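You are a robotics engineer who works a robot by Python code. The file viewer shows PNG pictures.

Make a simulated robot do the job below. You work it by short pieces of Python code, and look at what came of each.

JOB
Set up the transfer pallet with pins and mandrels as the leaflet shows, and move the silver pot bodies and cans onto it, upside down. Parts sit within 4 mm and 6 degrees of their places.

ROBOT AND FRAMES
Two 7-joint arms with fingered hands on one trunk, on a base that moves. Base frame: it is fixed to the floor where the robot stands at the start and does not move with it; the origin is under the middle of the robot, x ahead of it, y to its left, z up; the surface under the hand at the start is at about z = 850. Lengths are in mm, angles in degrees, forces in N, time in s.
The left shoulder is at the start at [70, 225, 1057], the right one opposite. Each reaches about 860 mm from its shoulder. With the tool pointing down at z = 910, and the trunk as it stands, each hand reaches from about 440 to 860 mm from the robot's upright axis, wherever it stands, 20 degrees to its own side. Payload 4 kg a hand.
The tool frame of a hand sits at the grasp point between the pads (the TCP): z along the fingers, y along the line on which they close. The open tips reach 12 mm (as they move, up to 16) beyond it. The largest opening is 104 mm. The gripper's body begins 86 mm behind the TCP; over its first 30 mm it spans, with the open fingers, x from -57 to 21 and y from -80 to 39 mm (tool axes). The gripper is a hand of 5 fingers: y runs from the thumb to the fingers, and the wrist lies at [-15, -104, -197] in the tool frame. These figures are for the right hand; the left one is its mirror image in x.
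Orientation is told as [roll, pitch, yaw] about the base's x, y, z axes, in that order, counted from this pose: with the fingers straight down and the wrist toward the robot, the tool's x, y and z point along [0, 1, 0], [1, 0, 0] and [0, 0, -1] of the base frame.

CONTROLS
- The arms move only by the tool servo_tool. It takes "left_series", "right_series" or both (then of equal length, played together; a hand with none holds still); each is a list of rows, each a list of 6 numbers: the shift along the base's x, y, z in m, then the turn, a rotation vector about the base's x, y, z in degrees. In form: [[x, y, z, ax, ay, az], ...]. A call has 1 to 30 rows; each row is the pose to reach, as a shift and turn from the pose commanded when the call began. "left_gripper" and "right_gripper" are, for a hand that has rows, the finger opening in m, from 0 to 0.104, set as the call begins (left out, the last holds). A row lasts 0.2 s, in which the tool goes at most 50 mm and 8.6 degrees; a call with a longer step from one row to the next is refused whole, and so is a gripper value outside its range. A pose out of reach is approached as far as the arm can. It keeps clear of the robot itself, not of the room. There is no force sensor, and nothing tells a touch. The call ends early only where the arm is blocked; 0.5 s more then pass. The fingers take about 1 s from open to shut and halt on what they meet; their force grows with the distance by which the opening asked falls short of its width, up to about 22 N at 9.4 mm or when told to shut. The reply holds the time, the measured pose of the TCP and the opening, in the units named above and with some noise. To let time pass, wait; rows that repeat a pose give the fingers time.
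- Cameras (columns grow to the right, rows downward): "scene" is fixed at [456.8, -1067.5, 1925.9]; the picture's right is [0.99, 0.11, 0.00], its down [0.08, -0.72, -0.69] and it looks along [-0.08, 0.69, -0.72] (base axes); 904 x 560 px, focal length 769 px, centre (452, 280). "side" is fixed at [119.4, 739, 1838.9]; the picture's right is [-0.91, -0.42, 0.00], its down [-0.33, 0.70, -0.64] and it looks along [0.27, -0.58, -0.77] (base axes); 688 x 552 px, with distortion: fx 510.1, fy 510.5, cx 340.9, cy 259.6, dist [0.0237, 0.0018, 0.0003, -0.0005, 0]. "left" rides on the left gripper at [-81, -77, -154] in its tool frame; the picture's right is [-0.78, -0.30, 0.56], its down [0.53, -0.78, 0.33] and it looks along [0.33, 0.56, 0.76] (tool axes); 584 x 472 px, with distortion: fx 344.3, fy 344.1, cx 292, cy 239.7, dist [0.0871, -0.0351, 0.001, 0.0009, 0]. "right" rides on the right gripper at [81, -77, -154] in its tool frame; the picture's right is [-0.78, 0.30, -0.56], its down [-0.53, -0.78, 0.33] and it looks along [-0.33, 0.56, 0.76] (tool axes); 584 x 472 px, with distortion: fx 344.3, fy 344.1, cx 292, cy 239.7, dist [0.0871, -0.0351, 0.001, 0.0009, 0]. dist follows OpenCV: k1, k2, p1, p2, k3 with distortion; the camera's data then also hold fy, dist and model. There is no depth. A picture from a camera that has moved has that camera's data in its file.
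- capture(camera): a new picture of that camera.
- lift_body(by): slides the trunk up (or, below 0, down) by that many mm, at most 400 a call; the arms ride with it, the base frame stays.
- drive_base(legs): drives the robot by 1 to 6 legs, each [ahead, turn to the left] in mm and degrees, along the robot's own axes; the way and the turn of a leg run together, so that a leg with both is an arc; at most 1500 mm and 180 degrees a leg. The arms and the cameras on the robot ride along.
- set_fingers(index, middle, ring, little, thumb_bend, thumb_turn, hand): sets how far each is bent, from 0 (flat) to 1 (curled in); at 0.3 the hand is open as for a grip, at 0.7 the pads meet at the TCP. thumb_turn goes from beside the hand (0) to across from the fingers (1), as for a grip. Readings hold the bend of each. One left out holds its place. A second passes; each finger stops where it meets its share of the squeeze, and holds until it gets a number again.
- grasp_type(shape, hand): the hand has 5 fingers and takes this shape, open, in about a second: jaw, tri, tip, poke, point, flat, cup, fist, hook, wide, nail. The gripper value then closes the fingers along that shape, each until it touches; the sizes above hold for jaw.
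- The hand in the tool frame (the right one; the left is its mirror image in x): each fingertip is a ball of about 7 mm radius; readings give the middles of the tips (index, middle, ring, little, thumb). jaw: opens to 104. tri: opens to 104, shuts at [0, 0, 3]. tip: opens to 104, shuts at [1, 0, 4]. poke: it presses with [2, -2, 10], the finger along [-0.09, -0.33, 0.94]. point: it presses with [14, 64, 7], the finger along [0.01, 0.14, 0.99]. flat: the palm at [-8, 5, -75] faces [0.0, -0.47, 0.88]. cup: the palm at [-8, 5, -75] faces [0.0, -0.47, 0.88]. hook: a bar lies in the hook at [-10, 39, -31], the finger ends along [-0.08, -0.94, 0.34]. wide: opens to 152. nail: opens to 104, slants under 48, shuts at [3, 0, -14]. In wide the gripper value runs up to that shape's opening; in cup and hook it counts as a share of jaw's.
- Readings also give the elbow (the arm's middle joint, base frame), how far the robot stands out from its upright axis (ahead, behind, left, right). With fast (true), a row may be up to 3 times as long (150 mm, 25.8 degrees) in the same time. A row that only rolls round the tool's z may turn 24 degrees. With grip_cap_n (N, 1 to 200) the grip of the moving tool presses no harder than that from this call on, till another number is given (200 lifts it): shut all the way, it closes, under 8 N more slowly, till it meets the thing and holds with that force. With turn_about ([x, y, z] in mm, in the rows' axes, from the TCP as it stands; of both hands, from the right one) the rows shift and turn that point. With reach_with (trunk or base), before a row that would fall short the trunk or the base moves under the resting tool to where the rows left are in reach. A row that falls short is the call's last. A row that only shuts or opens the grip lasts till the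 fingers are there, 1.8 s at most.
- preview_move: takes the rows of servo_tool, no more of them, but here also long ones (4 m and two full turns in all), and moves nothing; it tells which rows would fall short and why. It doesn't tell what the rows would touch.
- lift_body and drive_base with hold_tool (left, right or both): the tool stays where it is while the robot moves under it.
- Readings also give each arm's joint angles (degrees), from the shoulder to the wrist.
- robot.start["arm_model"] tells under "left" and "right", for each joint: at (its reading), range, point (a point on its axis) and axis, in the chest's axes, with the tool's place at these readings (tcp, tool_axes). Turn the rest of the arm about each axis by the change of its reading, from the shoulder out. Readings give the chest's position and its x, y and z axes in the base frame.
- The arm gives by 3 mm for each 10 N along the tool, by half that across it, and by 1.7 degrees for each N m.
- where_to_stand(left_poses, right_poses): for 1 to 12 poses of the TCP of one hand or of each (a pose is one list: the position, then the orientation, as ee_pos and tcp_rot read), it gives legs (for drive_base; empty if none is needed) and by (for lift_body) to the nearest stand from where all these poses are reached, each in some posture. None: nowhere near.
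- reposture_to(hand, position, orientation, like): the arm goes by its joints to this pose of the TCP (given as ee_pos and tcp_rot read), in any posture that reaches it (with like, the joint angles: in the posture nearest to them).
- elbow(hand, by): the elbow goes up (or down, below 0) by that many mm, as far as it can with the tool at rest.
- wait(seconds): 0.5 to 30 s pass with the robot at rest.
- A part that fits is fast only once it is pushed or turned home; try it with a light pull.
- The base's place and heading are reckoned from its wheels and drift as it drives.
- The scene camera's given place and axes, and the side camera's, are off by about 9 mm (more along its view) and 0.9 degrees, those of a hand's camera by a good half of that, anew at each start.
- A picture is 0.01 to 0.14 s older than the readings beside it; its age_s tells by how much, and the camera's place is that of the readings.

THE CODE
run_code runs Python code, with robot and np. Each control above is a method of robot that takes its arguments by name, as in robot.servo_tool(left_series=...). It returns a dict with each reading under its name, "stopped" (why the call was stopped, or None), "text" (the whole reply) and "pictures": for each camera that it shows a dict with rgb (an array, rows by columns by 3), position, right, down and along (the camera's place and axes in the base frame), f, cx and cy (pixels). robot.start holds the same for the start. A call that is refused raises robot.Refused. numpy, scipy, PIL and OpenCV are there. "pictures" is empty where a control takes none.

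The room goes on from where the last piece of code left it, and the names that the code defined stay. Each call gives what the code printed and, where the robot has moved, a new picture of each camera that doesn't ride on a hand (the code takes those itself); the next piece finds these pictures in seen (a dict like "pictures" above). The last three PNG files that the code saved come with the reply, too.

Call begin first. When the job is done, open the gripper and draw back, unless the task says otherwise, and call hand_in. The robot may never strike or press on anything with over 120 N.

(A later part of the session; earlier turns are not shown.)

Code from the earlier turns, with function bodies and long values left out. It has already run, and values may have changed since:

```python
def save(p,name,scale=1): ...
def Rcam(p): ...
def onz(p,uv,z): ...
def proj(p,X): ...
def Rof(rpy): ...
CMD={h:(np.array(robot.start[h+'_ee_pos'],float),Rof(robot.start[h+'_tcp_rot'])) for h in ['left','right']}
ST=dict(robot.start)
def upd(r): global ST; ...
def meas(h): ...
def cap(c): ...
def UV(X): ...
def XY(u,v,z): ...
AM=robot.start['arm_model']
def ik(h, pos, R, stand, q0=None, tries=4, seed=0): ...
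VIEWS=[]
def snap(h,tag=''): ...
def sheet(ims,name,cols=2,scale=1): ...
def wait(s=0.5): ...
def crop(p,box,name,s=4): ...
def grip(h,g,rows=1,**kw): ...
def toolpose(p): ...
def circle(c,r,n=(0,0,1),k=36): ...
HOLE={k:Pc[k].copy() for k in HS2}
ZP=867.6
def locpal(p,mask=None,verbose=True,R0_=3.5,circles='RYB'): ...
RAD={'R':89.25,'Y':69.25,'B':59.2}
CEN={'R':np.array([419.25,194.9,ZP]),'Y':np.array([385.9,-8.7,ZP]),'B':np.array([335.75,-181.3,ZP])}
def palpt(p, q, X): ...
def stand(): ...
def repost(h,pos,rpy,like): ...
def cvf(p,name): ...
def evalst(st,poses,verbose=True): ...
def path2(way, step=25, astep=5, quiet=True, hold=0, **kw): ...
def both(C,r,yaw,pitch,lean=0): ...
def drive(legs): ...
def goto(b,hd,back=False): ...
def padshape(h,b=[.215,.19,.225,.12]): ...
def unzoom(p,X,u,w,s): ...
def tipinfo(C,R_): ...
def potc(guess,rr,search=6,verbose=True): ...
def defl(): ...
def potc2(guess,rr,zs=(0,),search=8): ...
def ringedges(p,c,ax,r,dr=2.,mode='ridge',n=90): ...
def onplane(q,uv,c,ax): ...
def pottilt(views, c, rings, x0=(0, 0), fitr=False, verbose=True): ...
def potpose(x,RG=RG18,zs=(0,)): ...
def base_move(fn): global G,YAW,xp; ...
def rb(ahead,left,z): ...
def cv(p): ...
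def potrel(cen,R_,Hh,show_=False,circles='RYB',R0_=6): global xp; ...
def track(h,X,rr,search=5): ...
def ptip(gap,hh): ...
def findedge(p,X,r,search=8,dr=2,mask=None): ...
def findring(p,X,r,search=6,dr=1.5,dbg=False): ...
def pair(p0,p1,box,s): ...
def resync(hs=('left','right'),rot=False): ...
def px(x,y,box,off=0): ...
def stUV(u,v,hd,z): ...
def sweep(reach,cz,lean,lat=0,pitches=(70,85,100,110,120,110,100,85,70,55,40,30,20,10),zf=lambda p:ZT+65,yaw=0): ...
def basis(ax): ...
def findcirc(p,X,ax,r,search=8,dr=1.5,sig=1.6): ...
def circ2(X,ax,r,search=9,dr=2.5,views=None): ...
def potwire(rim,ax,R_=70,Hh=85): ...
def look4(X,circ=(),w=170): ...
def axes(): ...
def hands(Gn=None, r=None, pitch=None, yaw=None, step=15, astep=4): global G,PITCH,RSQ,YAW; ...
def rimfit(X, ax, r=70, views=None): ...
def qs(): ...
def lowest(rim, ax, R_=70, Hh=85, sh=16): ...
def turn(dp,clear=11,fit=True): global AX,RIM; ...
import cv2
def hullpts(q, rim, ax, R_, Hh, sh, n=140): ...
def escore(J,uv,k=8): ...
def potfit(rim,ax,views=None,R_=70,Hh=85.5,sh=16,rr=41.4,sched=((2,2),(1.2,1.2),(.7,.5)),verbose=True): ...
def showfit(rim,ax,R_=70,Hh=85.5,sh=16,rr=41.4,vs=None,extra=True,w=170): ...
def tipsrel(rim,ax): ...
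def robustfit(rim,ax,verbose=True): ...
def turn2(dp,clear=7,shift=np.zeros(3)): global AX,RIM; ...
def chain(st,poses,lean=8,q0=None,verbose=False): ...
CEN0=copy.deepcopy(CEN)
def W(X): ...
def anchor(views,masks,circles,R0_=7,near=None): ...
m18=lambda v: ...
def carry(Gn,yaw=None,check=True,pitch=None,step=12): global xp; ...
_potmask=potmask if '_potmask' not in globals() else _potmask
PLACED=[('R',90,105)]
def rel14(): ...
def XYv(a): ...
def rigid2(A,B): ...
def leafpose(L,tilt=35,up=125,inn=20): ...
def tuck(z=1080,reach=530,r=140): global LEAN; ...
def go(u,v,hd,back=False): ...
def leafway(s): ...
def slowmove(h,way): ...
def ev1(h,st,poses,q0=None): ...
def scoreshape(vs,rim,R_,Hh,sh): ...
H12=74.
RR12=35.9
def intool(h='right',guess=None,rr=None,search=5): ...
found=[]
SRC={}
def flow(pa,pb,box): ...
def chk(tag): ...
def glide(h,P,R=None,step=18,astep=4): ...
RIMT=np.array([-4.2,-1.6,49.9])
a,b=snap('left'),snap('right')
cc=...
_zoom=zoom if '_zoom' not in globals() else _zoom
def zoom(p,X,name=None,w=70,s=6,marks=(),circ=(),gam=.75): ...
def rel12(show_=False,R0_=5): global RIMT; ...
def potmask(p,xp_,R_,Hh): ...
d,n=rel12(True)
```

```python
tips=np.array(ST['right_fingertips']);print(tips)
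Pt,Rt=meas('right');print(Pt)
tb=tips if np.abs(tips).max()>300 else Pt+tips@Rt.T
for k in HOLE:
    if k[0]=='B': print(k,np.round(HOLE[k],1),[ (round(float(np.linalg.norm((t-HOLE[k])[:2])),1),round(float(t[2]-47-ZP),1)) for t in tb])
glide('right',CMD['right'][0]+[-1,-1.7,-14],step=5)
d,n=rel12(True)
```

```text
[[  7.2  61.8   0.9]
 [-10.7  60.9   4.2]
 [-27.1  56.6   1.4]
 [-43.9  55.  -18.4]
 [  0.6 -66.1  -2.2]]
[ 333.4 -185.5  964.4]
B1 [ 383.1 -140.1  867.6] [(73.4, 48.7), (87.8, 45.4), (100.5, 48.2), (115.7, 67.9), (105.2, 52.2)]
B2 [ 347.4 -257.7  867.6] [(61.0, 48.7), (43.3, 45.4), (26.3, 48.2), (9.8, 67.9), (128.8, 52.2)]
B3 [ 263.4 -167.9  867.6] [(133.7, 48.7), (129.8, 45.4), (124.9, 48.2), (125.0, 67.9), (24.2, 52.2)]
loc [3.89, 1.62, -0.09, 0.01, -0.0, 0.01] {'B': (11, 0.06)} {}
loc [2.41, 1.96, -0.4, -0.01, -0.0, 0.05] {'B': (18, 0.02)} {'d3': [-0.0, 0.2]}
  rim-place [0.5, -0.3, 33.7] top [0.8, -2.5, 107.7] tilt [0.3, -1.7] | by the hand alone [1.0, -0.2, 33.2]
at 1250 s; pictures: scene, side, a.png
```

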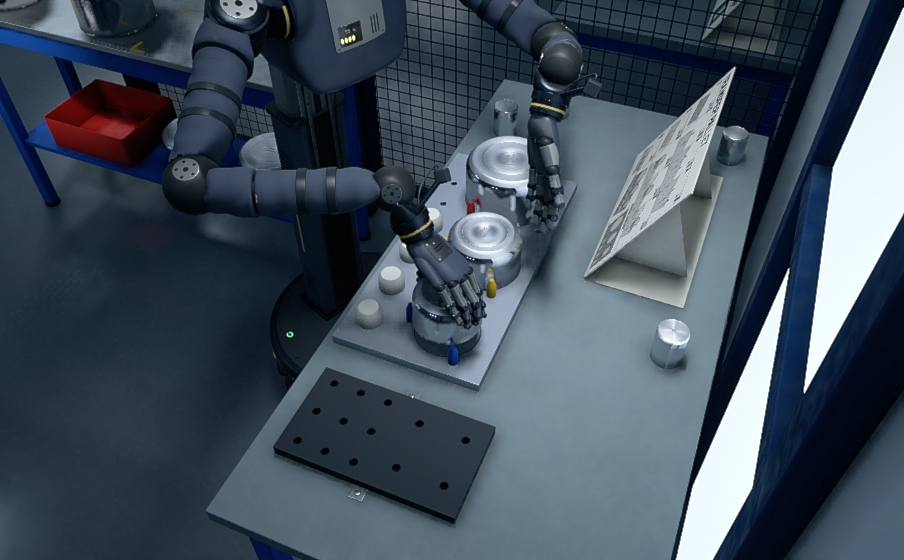

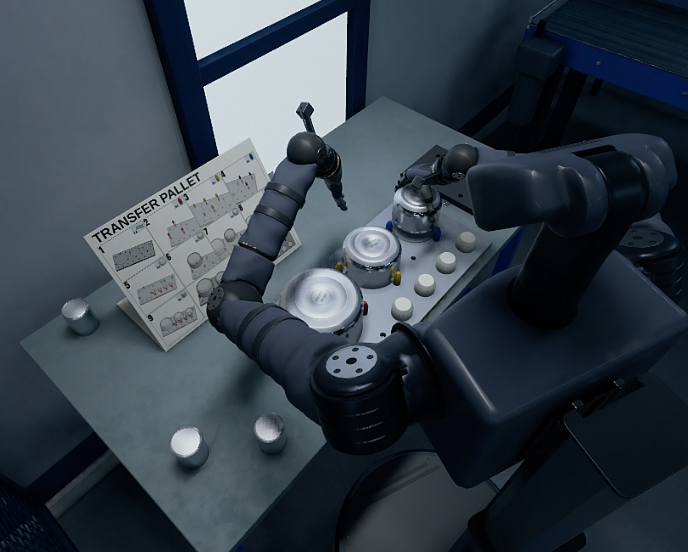

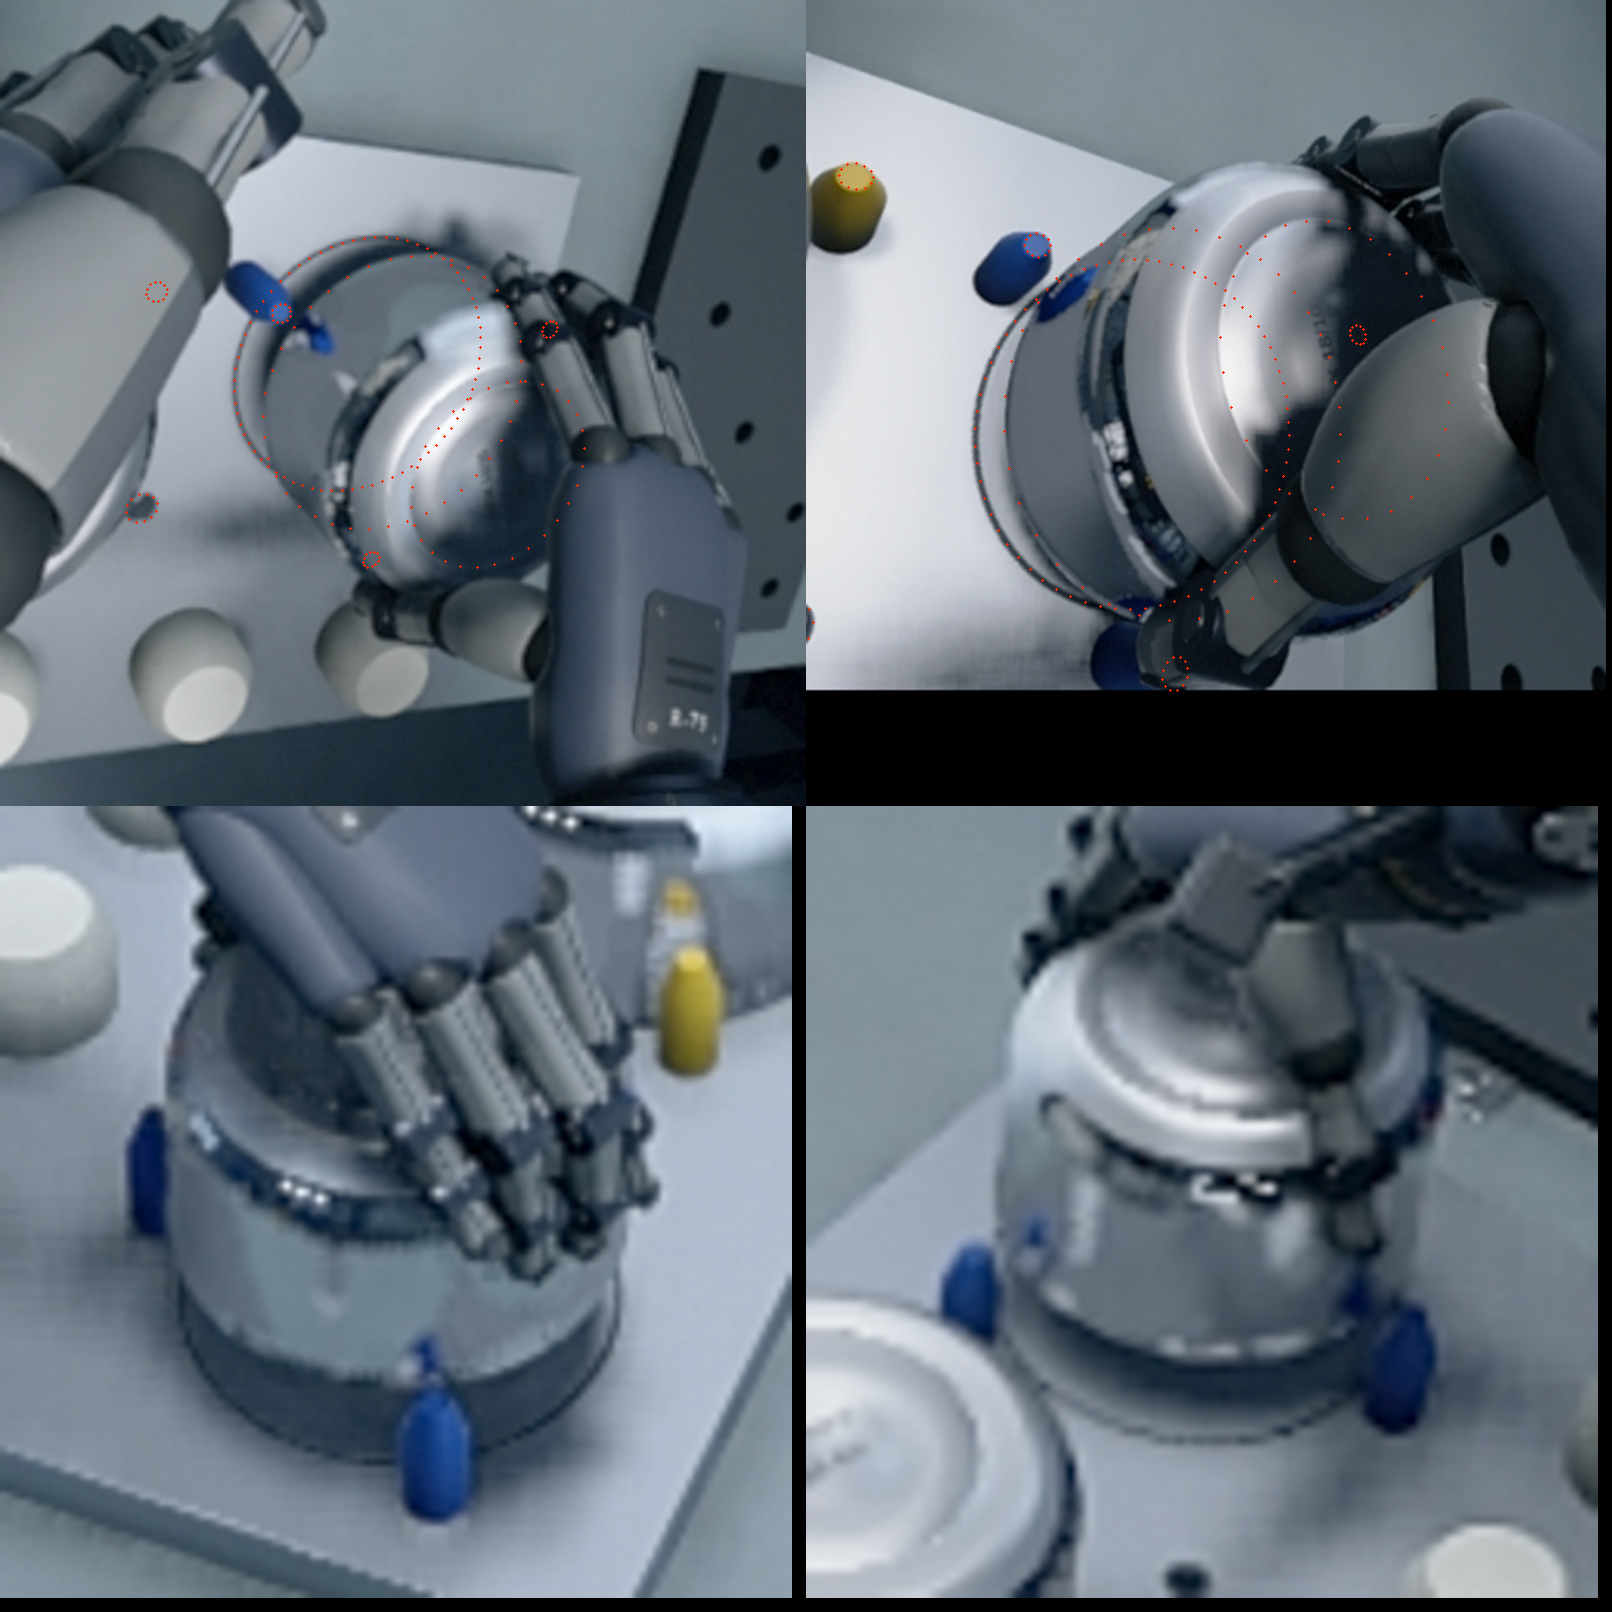

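```python
glide('right',CMD['right'][0]+[-.5,.5,-23],step=4)
d,n=rel12(False)
print(ST['right_ee_pos'],CMD['right'][0],ST['right_finger_gap'])
if abs(d[2]-10.5)<3 and np.hypot(*d[:2])<3:
    glide('right',CMD['right'][0]+[0,0,-11.5],step=2.5)
    wait(.5)
    print(ST['right_ee_pos'],CMD['right'][0],ST['right_finger_gap'])
d,n=rel12(True)
```

```text
loc [0.0, 0.0, 0.0, 0.0, 0.0, 0.0] {} {}
loc [2.83, 2.87, -0.01, -0.0, -0.0, -0.01] {} {'d3': [-0.0, -0.0]}
  rim-place [-1.4, 0.6, 11.0] top [-0.0, -1.8, 84.9] tilt [1.1, -1.8] | by the hand alone [-0.6, 0.3, 10.7]
[331.7, -187.2, 928.7] [ 333.4 -187.7  927.5] 110.5
[330.7, -188.3, 917.0] [ 333.4 -187.7  916. ] 110.5
loc [0.0, 0.0, 0.0, 0.0, 0.0, 0.0] {} {}
loc [4.0, 1.06, -0.02, -0.0, -0.0, -0.01] {} {'d3': [-0.0, -0.0]}
  rim-place [-1.8, 0.3, -0.1] top [0.4, -1.8, 73.9] tilt [1.7, -1.6] | by the hand alone [-0.3, 0.1, -0.4]
at 1254 s; pictures: scene, side, a.png
```

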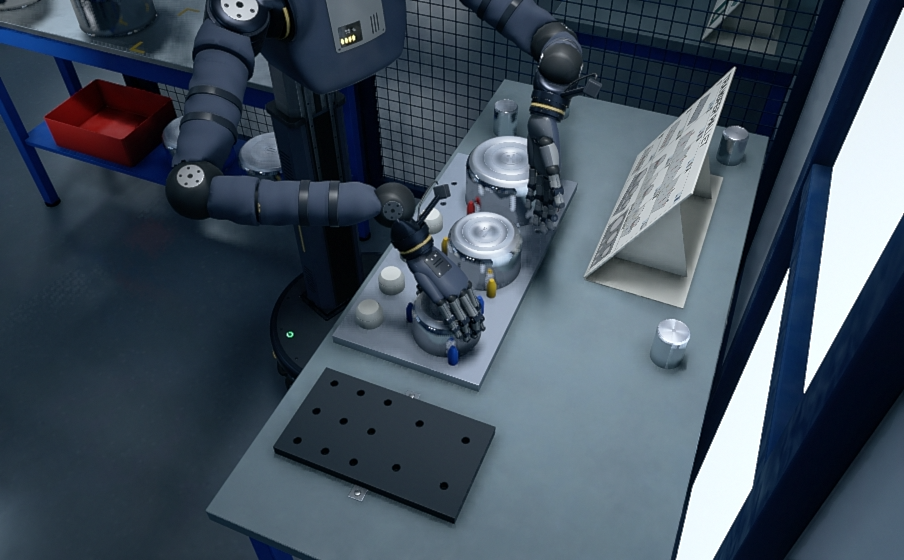

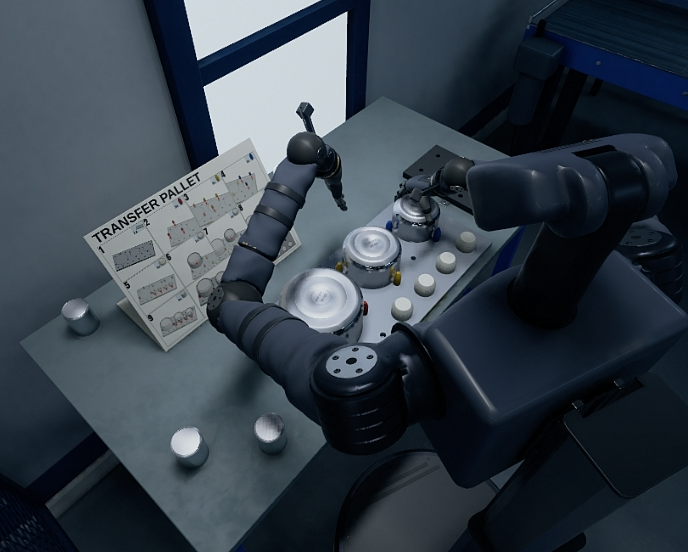

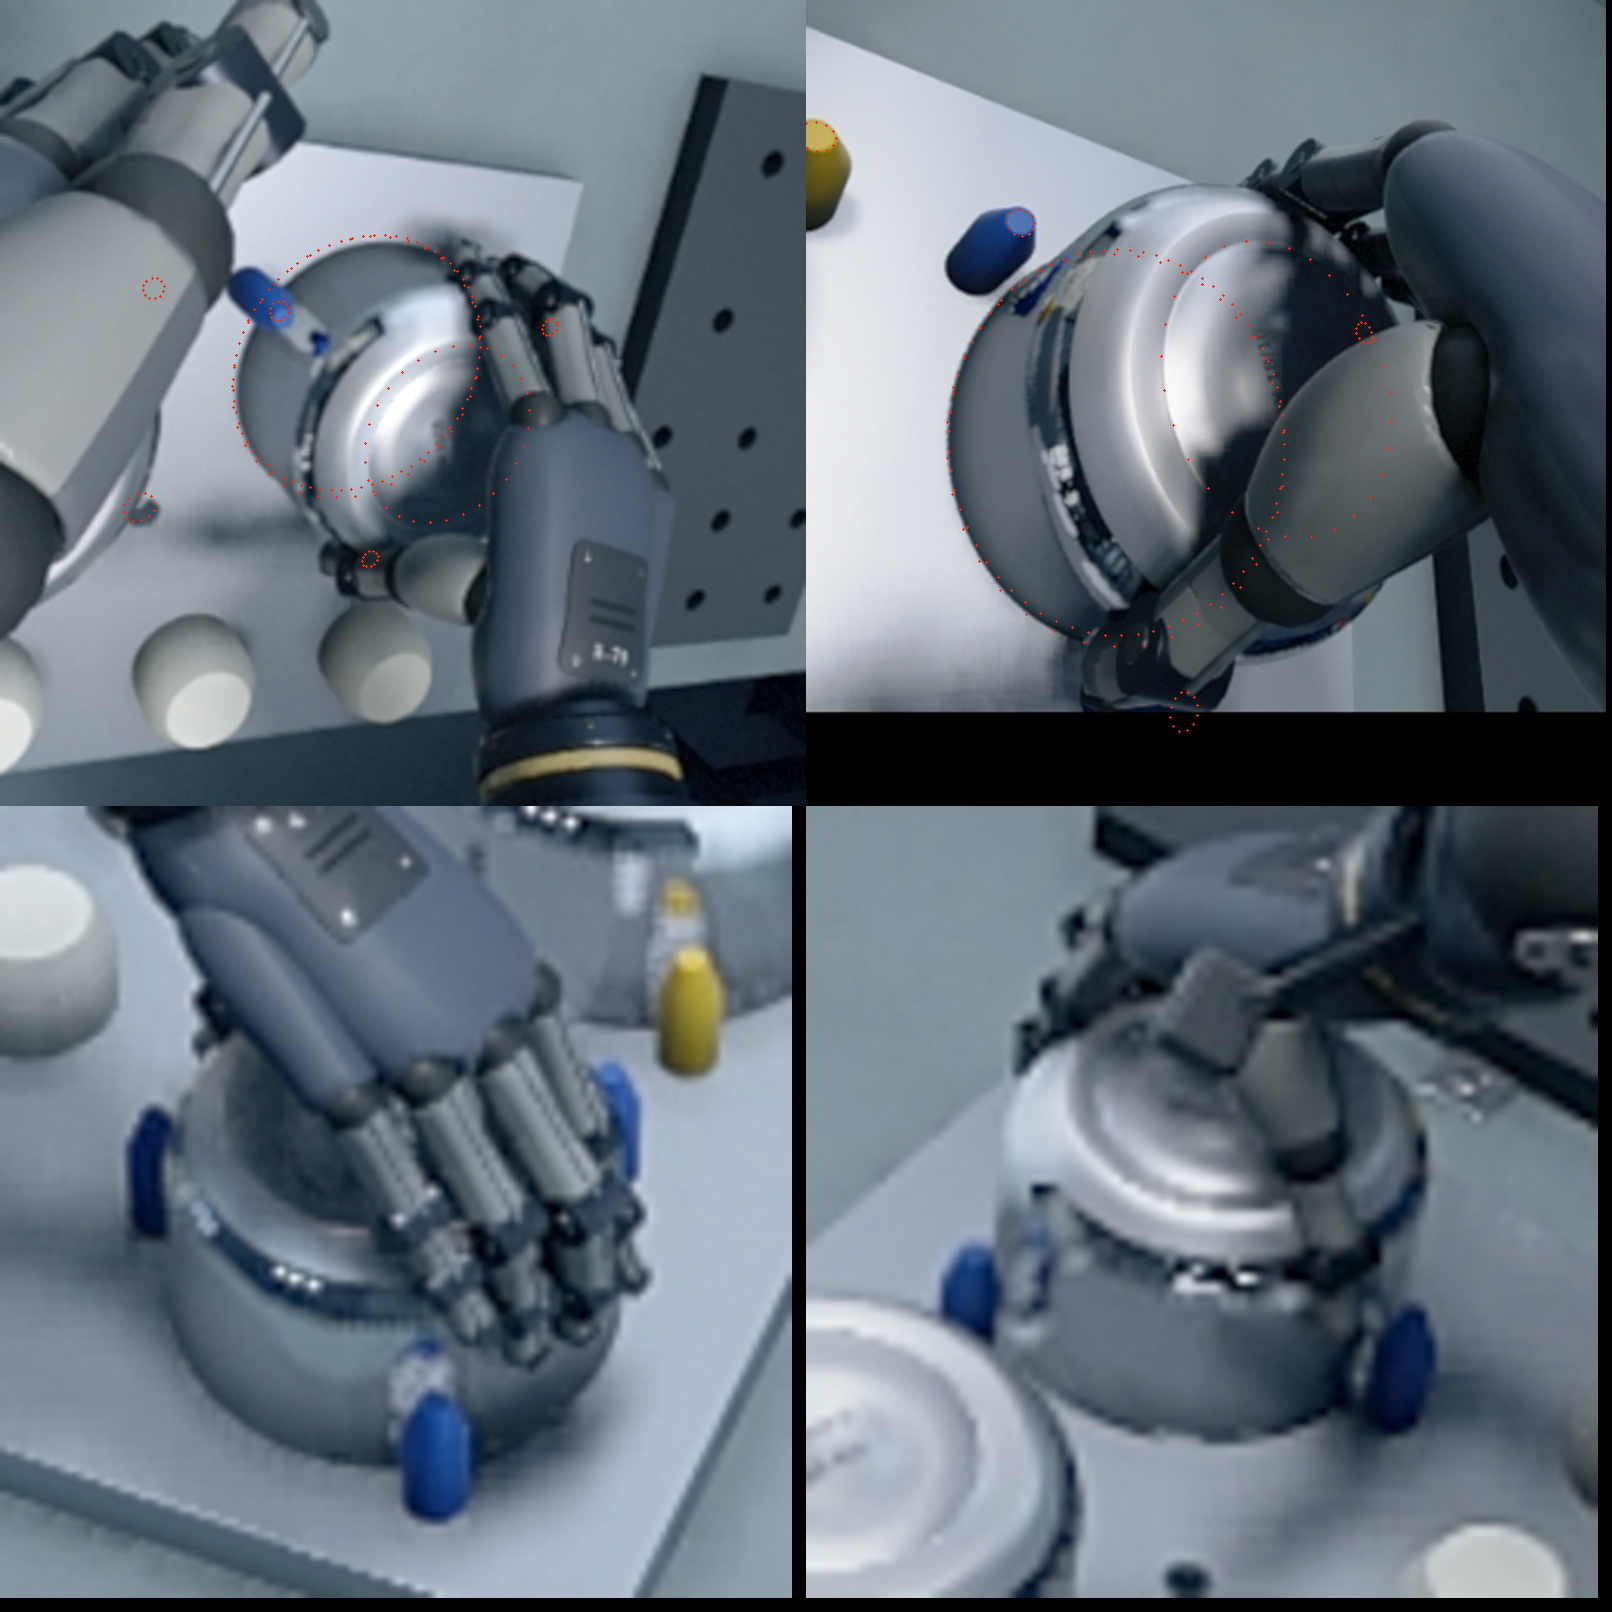

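```python
glide('right',CMD['right'][0]+[0,0,-1],step=2.5)
for g in (108,116,124,138):
    grip('right',g);print(g,ST['right_finger_gap'],ST['right_ee_pos'])
a0=snap('right')
glide('right',CMD['right'][0]+[0,0,30],step=6)
glide('right',CMD['right'][0]+[0,0,70])
PLACED.append(('B',60,74))
a,b=snap('left'),snap('right')
sheet([zoom(a,CEN['B']+[0,0,40],w=130,s=3.1),zoom(b,CEN['B']+[0,0,40],w=130,s=3.1),zoom(cap('scene'),CEN0['B']+[0,0,35],w=60,s=6.6),zoom(cap('side'),CEN0['B']+[0,0,35],w=44,s=9)],'a.png')
```

```text
108 114.8 [332.3, -188.6, 916.1]
116 113.3 [332.5, -187.7, 916.2]
124 124.6 [332.2, -187.7, 916.0]
138 137.9 [332.3, -187.7, 916.0]
at 1261 s; pictures: scene, side, a.png
```

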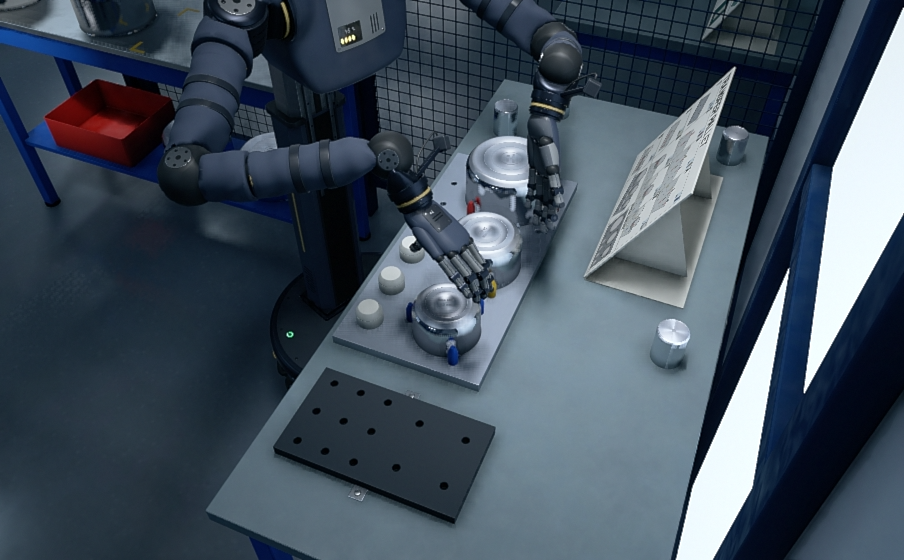

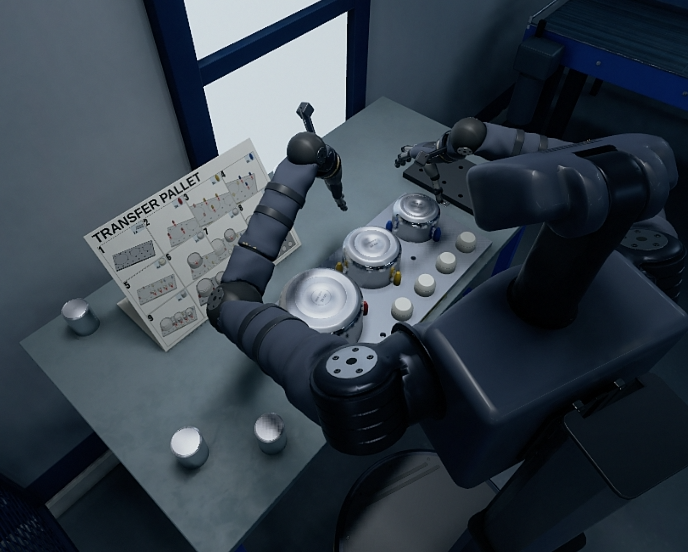

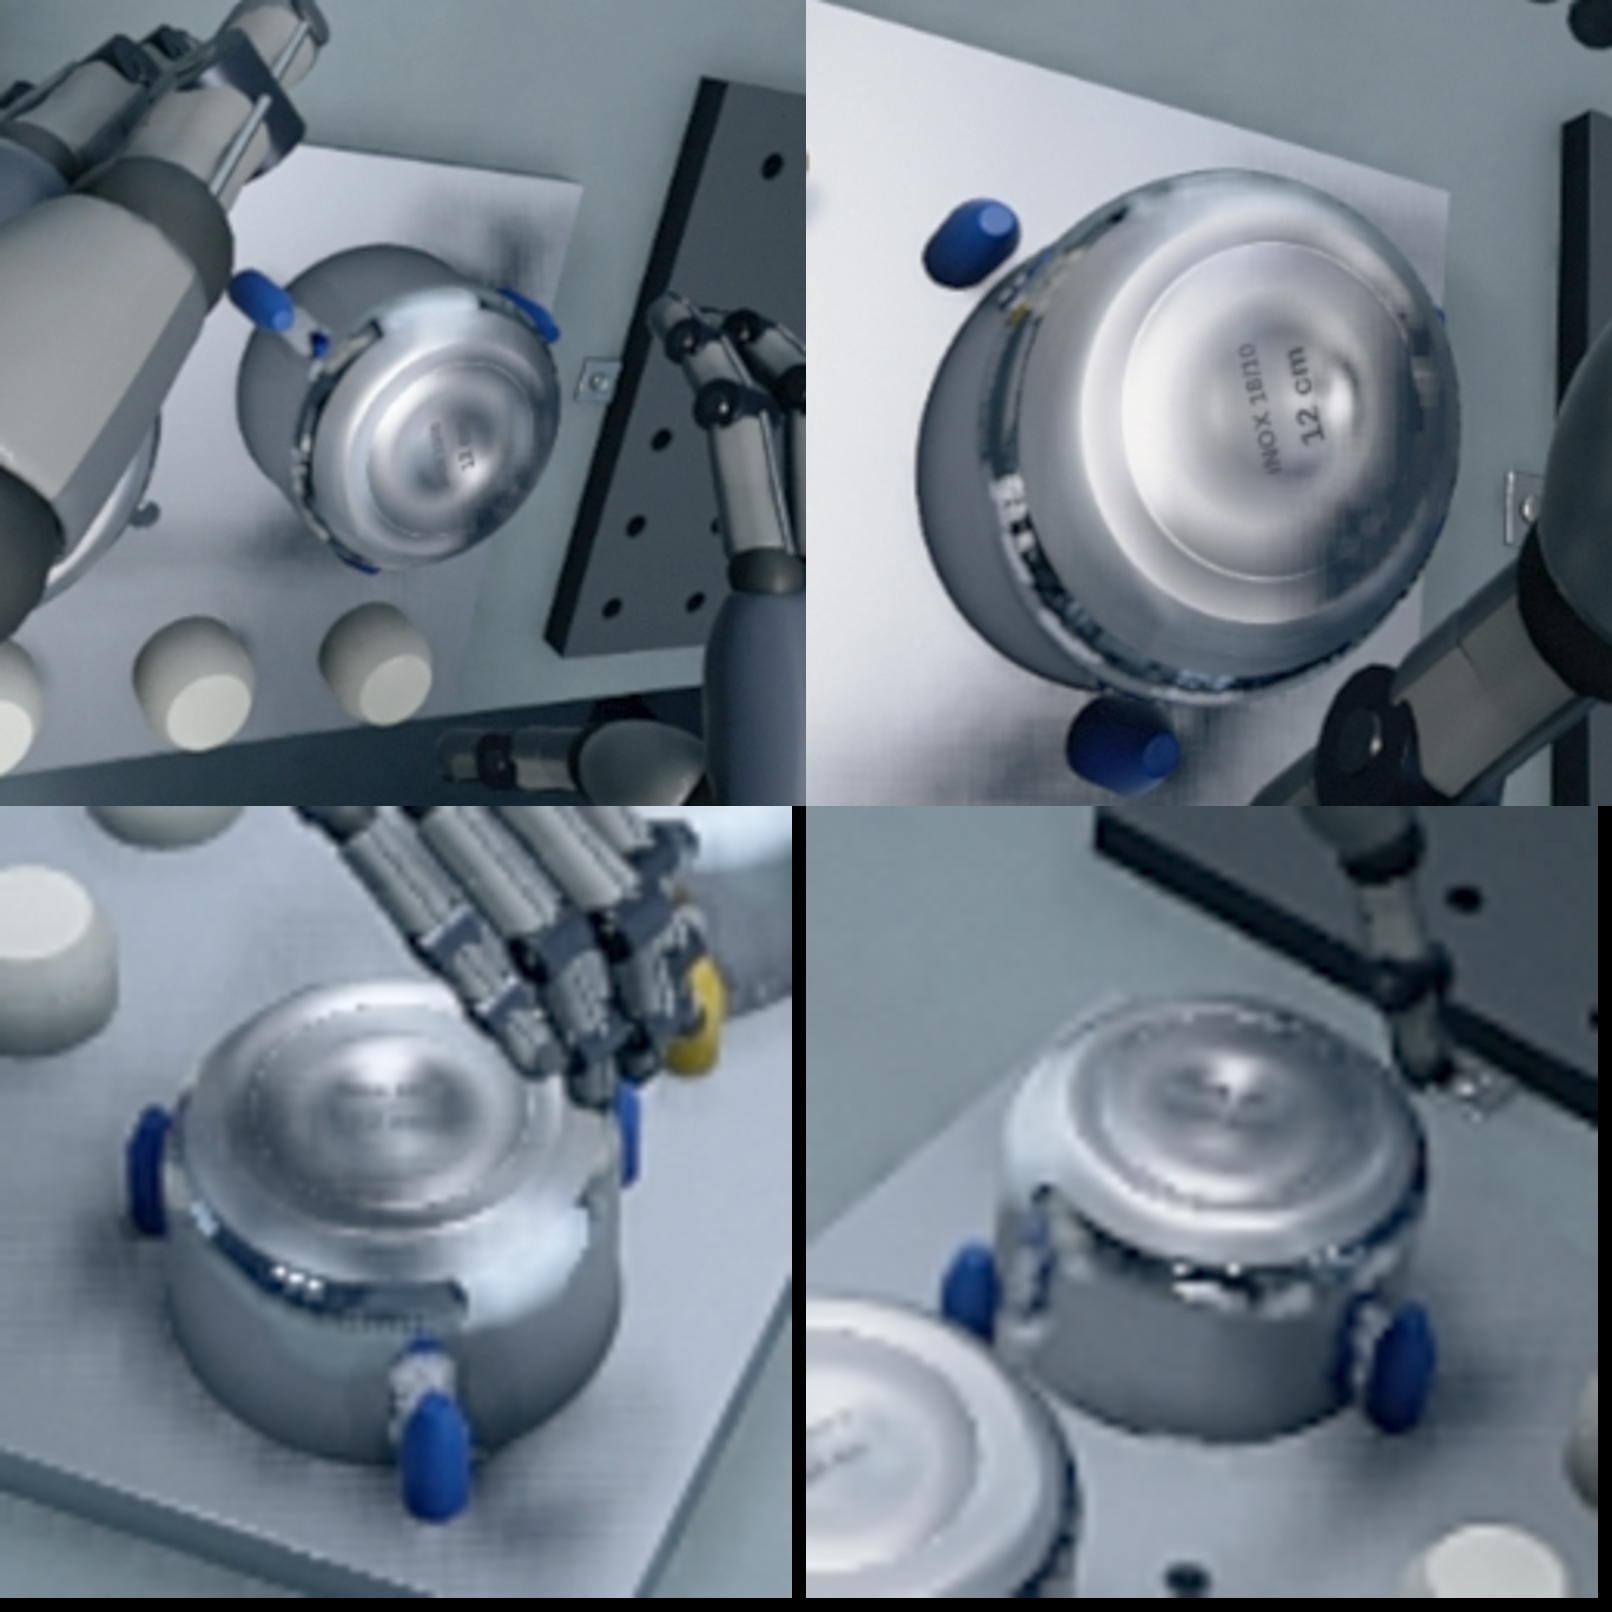

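```python
print(AM['left']['range'],AM['right']['range'])
CAN=dict(A=(743,23),B=(753,638),C=(252,550),D=(347,668))
def tst(h,st,poses,tries=5):
    o=[]
    for (u,v,z),yaw in poses:
        e,m,q=ik(h,XY(u,v,z),Rof((0,0,yaw)),st,tries=tries);o.append((e,m,np.round(q).astype(int).tolist()))
    return o
for st in [(0,100,-16,1250),(0,100,-16,1150),(0,60,0,1200)]:
    print('A',st,tst('right',stUV(*st),[((743,23,897),4),((743,23,1080),4)]))
for st in [(-230,83,-1,1250),(-230,0,-16,1250),(-260,0,-16,1250)]:
    print('M4',st,tst('right',stUV(*st),[((233,-112,915),-16),((233,-112,1030),-16)]))
for st in [(0,450,-16,1250),(0,450,-16,1150),(0,450,0,1200),(20,450,-30,1200)]:
    print('B',st,tst('left',stUV(*st),[((753,638,897),-51),((753,638,1000),-51)]))
for st in [(-200,400,-16,1250),(-200,350,0,1250)]:
    print('CD',st,tst('left',stUV(*st),[((252,550,897),-16),((347,668,897),-16)]))
for st in [(-240,-100,-16,1250),(-240,0,-30,1250)]:
    print('M123',st,tst('left',stUV(*st),[((233,-22,915),-16),((233,68,915),-16),((233,158,915),-16)]))
```

```text
[[-66.0, 170.0], [-23.0, 147.0], [-147.0, 147.0], [2.0, 144.0], [-164.0, 164.0], [-115.0, 115.0], [-172.0, 172.0]] [[-66.0, 170.0], [-23.0, 147.0], [-147.0, 147.0], [2.0, 144.0], [-164.0, 164.0], [-115.0, 115.0], [-172.0, 172.0]]
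A (0, 100, -16, 1250) [(np.float64(0.0), 33, [67, 10, -67, 43, 53, -49, 13]), (np.float64(0.0), 38, [85, 15, -73, 53, 65, -64, 18])]
A (0, 100, -16, 1150) [(np.float64(0.0), 37, [76, 14, -71, 52, 59, -58, 18]), (np.float64(0.0), 35, [97, 12, -75, 47, 75, -70, 15])]
A (0, 60, 0, 1200) [(np.float64(0.0), 47, [54, 29, -43, 71, 38, -68, 22]), (np.float64(0.0), 39, [85, 37, -66, 73, 62, -76, 29])]
M4 (-230, 83, -1, 1250) [(np.float64(0.1), 7, [-11, 45, -4, 137, 19, -86, 47]), (np.float64(1.3), 0, [13, 69, -11, 144, 45, -94, 65])]
M4 (-230, 0, -16, 1250) [(np.float64(0.0), 20, [37, 36, -59, 124, 17, -92, 64]), (np.float64(0.0), 14, [63, 39, -66, 130, 40, -101, 75])]
M4 (-260, 0, -16, 1250) [(np.float64(0.0), 25, [62, 40, -85, 119, 29, -81, 81]), (np.float64(0.0), 20, [72, 40, -75, 124, 44, -93, 77])]
B (0, 450, -16, 1250) [(np.float64(0.1), 30, [74, 19, -83, 32, 99, -44, -31]), (np.float64(0.0), 42, [80, 24, -75, 44, 88, -55, -20])]
B (0, 450, -16, 1150) [(np.float64(0.0), 42, [78, 24, -72, 44, 85, -56, -21]), (np.float64(0.0), 42, [91, 25, -80, 44, 94, -62, -18])]
B (0, 450, 0, 1200) [(np.float64(29.0), 5, [80, -10, -87, 7, -71, 47, 136]), (np.float64(21.9), 5, [90, -10, -94, 7, -63, 55, 140])]
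B (20, 450, -30, 1200) [(np.float64(0.0), 59, [57, 50, -54, 70, 73, -56, -9]), (np.float64(0.0), 49, [69, 52, -56, 74, 76, -66, -6])]
CD (-200, 400, -16, 1250) [(np.float64(0.0), 17, [19, 35, -41, 127, 12, -89, 51]), (np.float64(0.0), 36, [24, 45, -31, 108, 30, -73, 37])]
CD (-200, 350, 0, 1250) [(np.float64(0.0), 29, [43, 34, -65, 115, 24, -78, 53]), (np.float64(0.0), 50, [46, 34, -53, 92, 37, -65, 30])]
M123 (-240, -100, -16, 1250) [(np.float64(0.0), 24, [65, 36, -90, 120, 28, -85, 87]), (np.float64(0.0), 19, [27, 41, -45, 125, 20, -87, 54]), (np.float64(0.0), 19, [13, 49, -25, 125, 28, -79, 42])]
M123 (-240, 0, -30, 1250) [(np.float64(0.0), 23, [87, 30, -114, 121, -141, 84, -63]), (np.float64(0.1), 14, [23, 39, -44, 130, 12, -99, 66]), (np.float64(0.1), 9, [1, 43, -17, 135, 15, -90, 51])]
at 1261 s; pictures: none, as the robot has not moved
```

```python
glide('right',CMD['right'][0]+[0,0,90])
glide('left',CMD['left'][0]+[0,0,70])
upd(robot.grasp_type(shape='tri',hand='left'));upd(robot.grasp_type(shape='tri',hand='right'))
resync(rot=True)
grip('right',70,grip_cap_n=14);grip('left',70,grip_cap_n=14)
print(ST['right_fingertips'],ST['left_fingertips'])
hd=stand()[2]
glide('right',rb(520,-220,1110),Rof((0,0,hd)),step=25)
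print(ST['right_joint angles'])
e,m,q=ik('left',rb(520,240,1170),Rof((0,0,hd)),stand(),q0=[60,35,-60,110,40,-85,50],tries=1);print(e,m,q)
print(CMD['left'][0],rb(520,240,1170))
```

```text
[[8.3, 41.8, 3.4], [-8.1, 42.0, 4.1], [-24.9, -7.5, -55.6], [-35.9, -7.8, -62.1], [0.2, -43.2, 2.8]] [[-8.8, 42.3, 3.7], [9.3, 41.9, 3.9], [25.2, -6.8, -55.5], [36.0, -8.3, -62.5], [-0.2, -41.5, 3.4]]
[76.0, 56.7, -64.8, 121.8, 57.8, -87.1, 59.4]
0.0 26 [103.3  61.2 -85.9 118.5  71.9 -80.8  58.4]
[ 422.2  -82.3 1175.2] [ 568.4  205.  1170. ]
at 1270 s; pictures: scene, side
```

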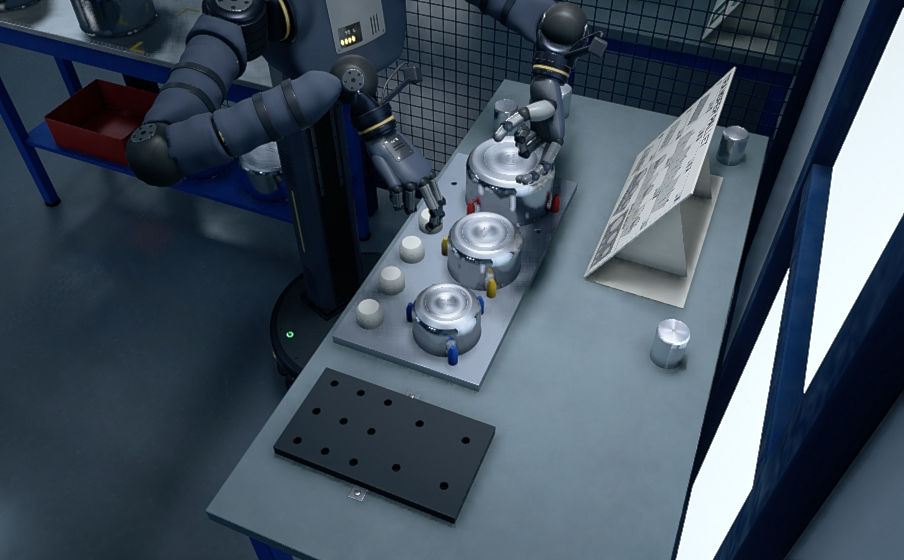

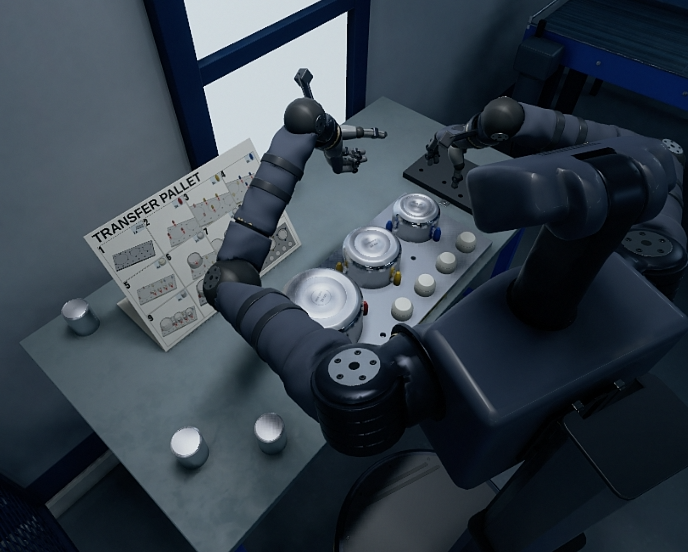

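```python
repost('left',rb(500,240,1190),(0,0,hd),[95,55,-80,120,65,-85,58])
resync(rot=True)
glide('left',rb(500,240,1120),Rof((0,0,hd)));print(ST['left_joint angles'],ST['left_elbow'],ST['right_elbow'])
```

```text
None [94.6, 62.0, -71.2, 121.5, 72.0, -88.8, 57.4]
left t 1275.1 pos [ 551.7  218.  1190.4] rot [  0.   -0.2 -39.9] gap 69.9 err [0. 0. 0.] elbow [ 523.2  588.1 1286. ] chest [  13.4  354.7 1265.9]
[90.0, 64.4, -78.3, 124.8, 64.6, -81.4, 60.8] [521.1, 599.1, 1263.3] [-99.1, -190.9, 1221.9]
at 1277 s; pictures: scene, side
```

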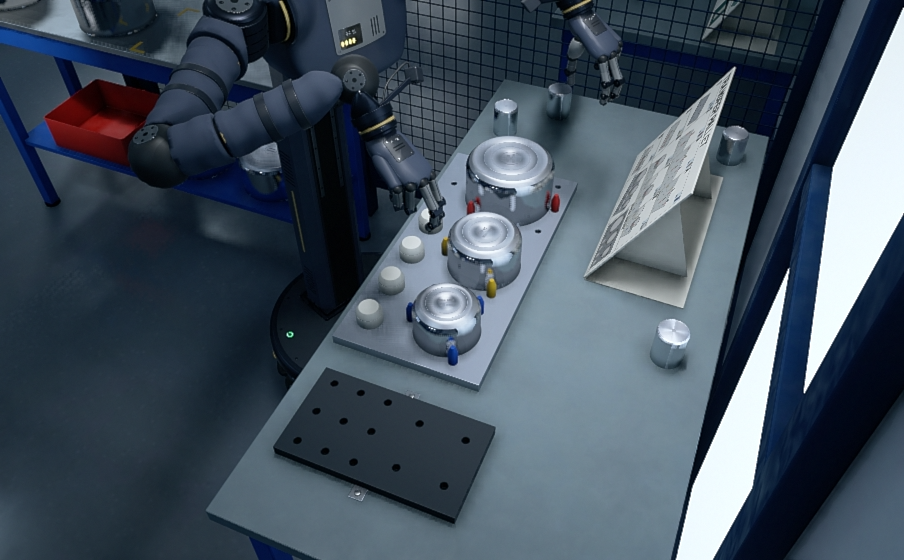

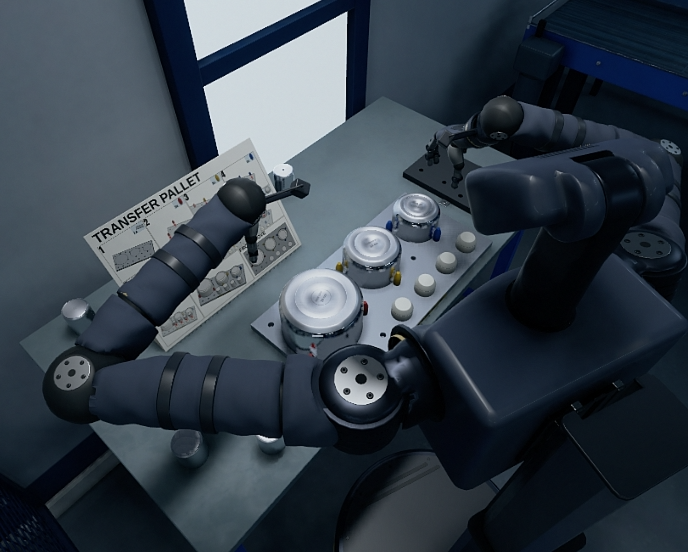

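```python
a=snap('left');save(cv2.resize(a['rgb'],None,fx=2.2,fy=2.2,interpolation=cv2.INTER_CUBIC),'a.png')
s=cap('scene');save((255*(crop(s,(250,0,850,280),None,2.6)/255.)**.6).astype('u1'),'b.png')
for uv in [(382,218),(420,226),(360,212)]:
    print(uv,UV(onz(cv(s),np.array(uv,float),0)))
```

```text
(382, 218) [-357.5  996.1    0. ]
(420, 226) [-207.2 1009.1    0. ]
(360, 212) [-449.7  995.4    0. ]
at 1277 s; pictures: a.png, b.png
```

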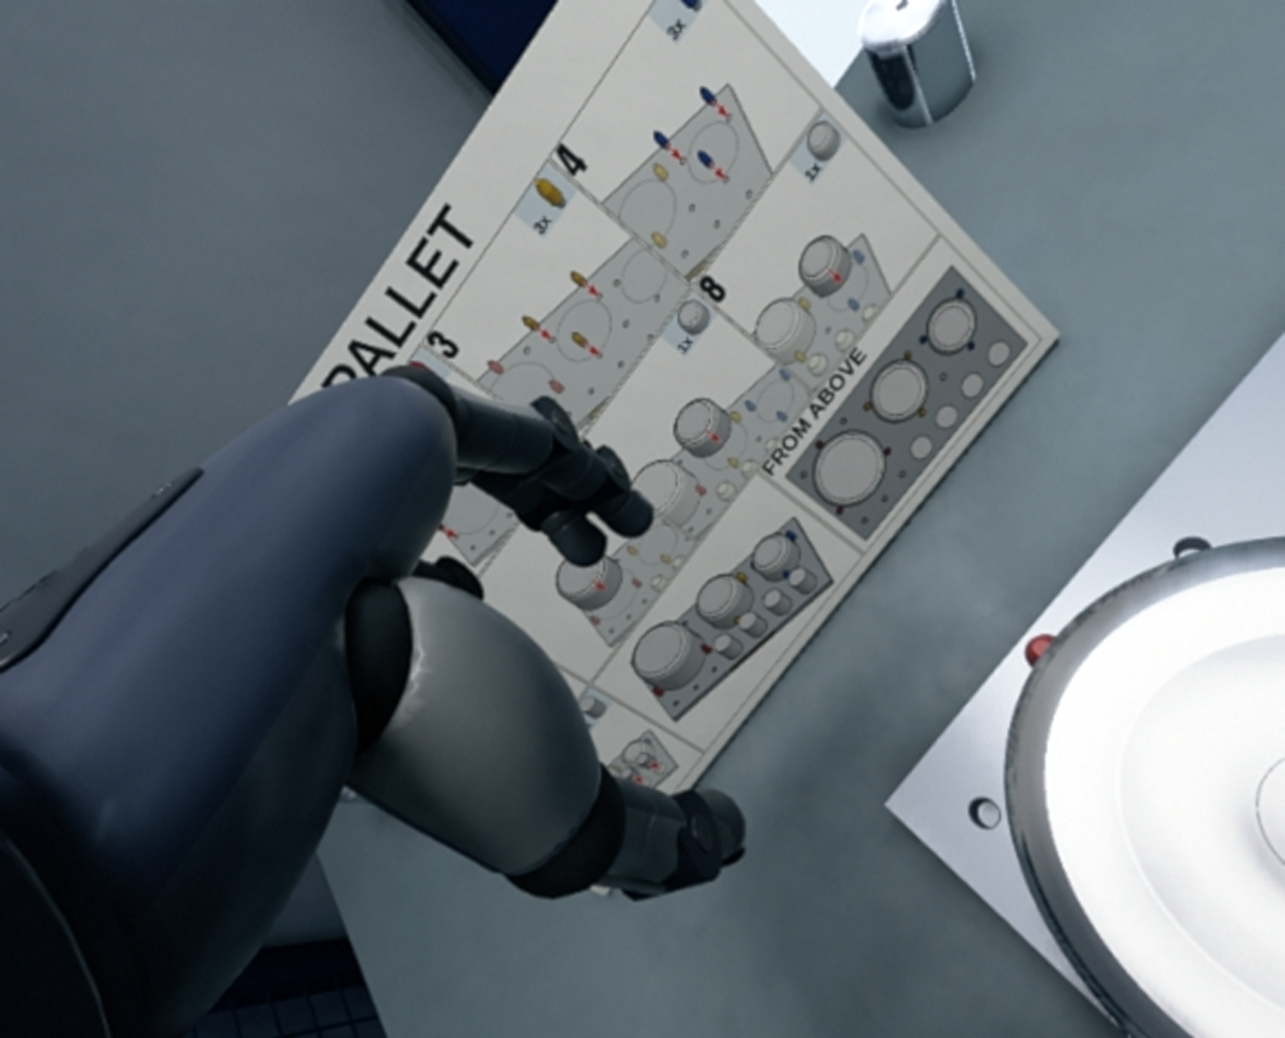

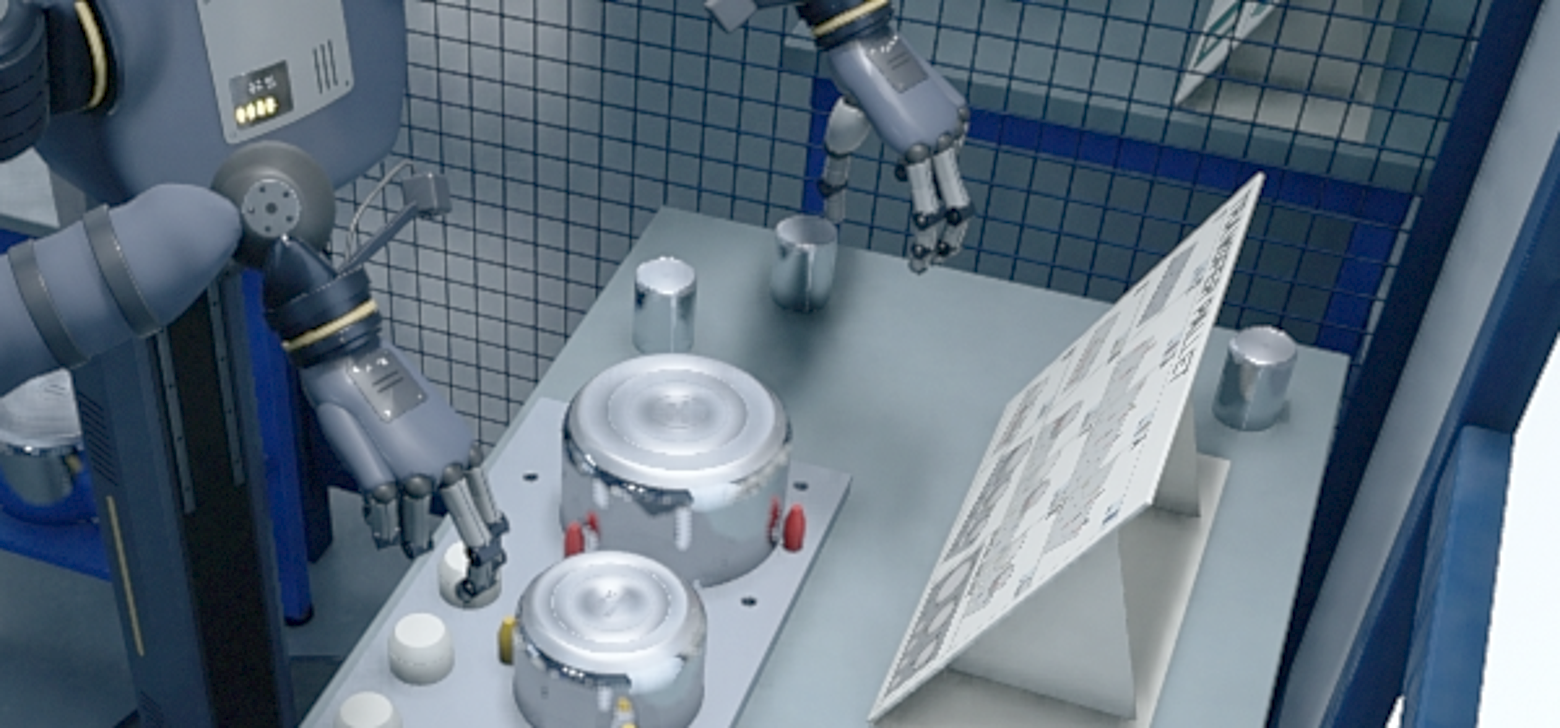

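```python
for uv in [(381,188),(419,198)]: print(uv,UV(onz(cv(s),np.array(uv,float),0)))
for st in [(20,345,-16,1200),(20,345,-24,1200)]:
    print('B',st,tst('left',stUV(*st),[((753,638,897),-51),((753,638,1000),-51),((700,690,1120),-51)]))
go(20,345,-20)
print(UV(np.r_[stand()[:2],0]),UV(ST['left_elbow']),UV(CMD['left'][0]),UV(CMD['right'][0]))
```

```text
(381, 188) [-438.8 1152.8    0. ]
(419, 198) [-276.4 1153.7    0. ]
B (20, 345, -16, 1200) [(np.float64(0.0), 40, [75, 33, -77, 42, 99, -52, -35]), (np.float64(0.0), 45, [83, 36, -73, 47, 94, -62, -28]), (np.float64(0.0), 39, [92, 46, -69, 58, 94, -76, -24])]
B (20, 345, -24, 1200) [(np.float64(0.0), 53, [66, 48, -63, 55, 89, -54, -29]), (np.float64(0.0), 49, [74, 50, -59, 59, 85, -66, -23]), (np.float64(0.0), 39, [91, 61, -69, 67, 95, -76, -21])]
[[0.0, 21.6], [105.1, 0.0], [0.0, -1.6]]
stopped None (116.5, 324.0, -20.2, 1259.2) G [ 613.9  141.  1027.4] yaw -16.2
[ 23.9 343.5   0. ] [ 291.9  836.8 1263.6] [ 541.7  544.6 1118.8] [ 524.2   84.8 1109.1]
at 1281 s; pictures: scene, side
```

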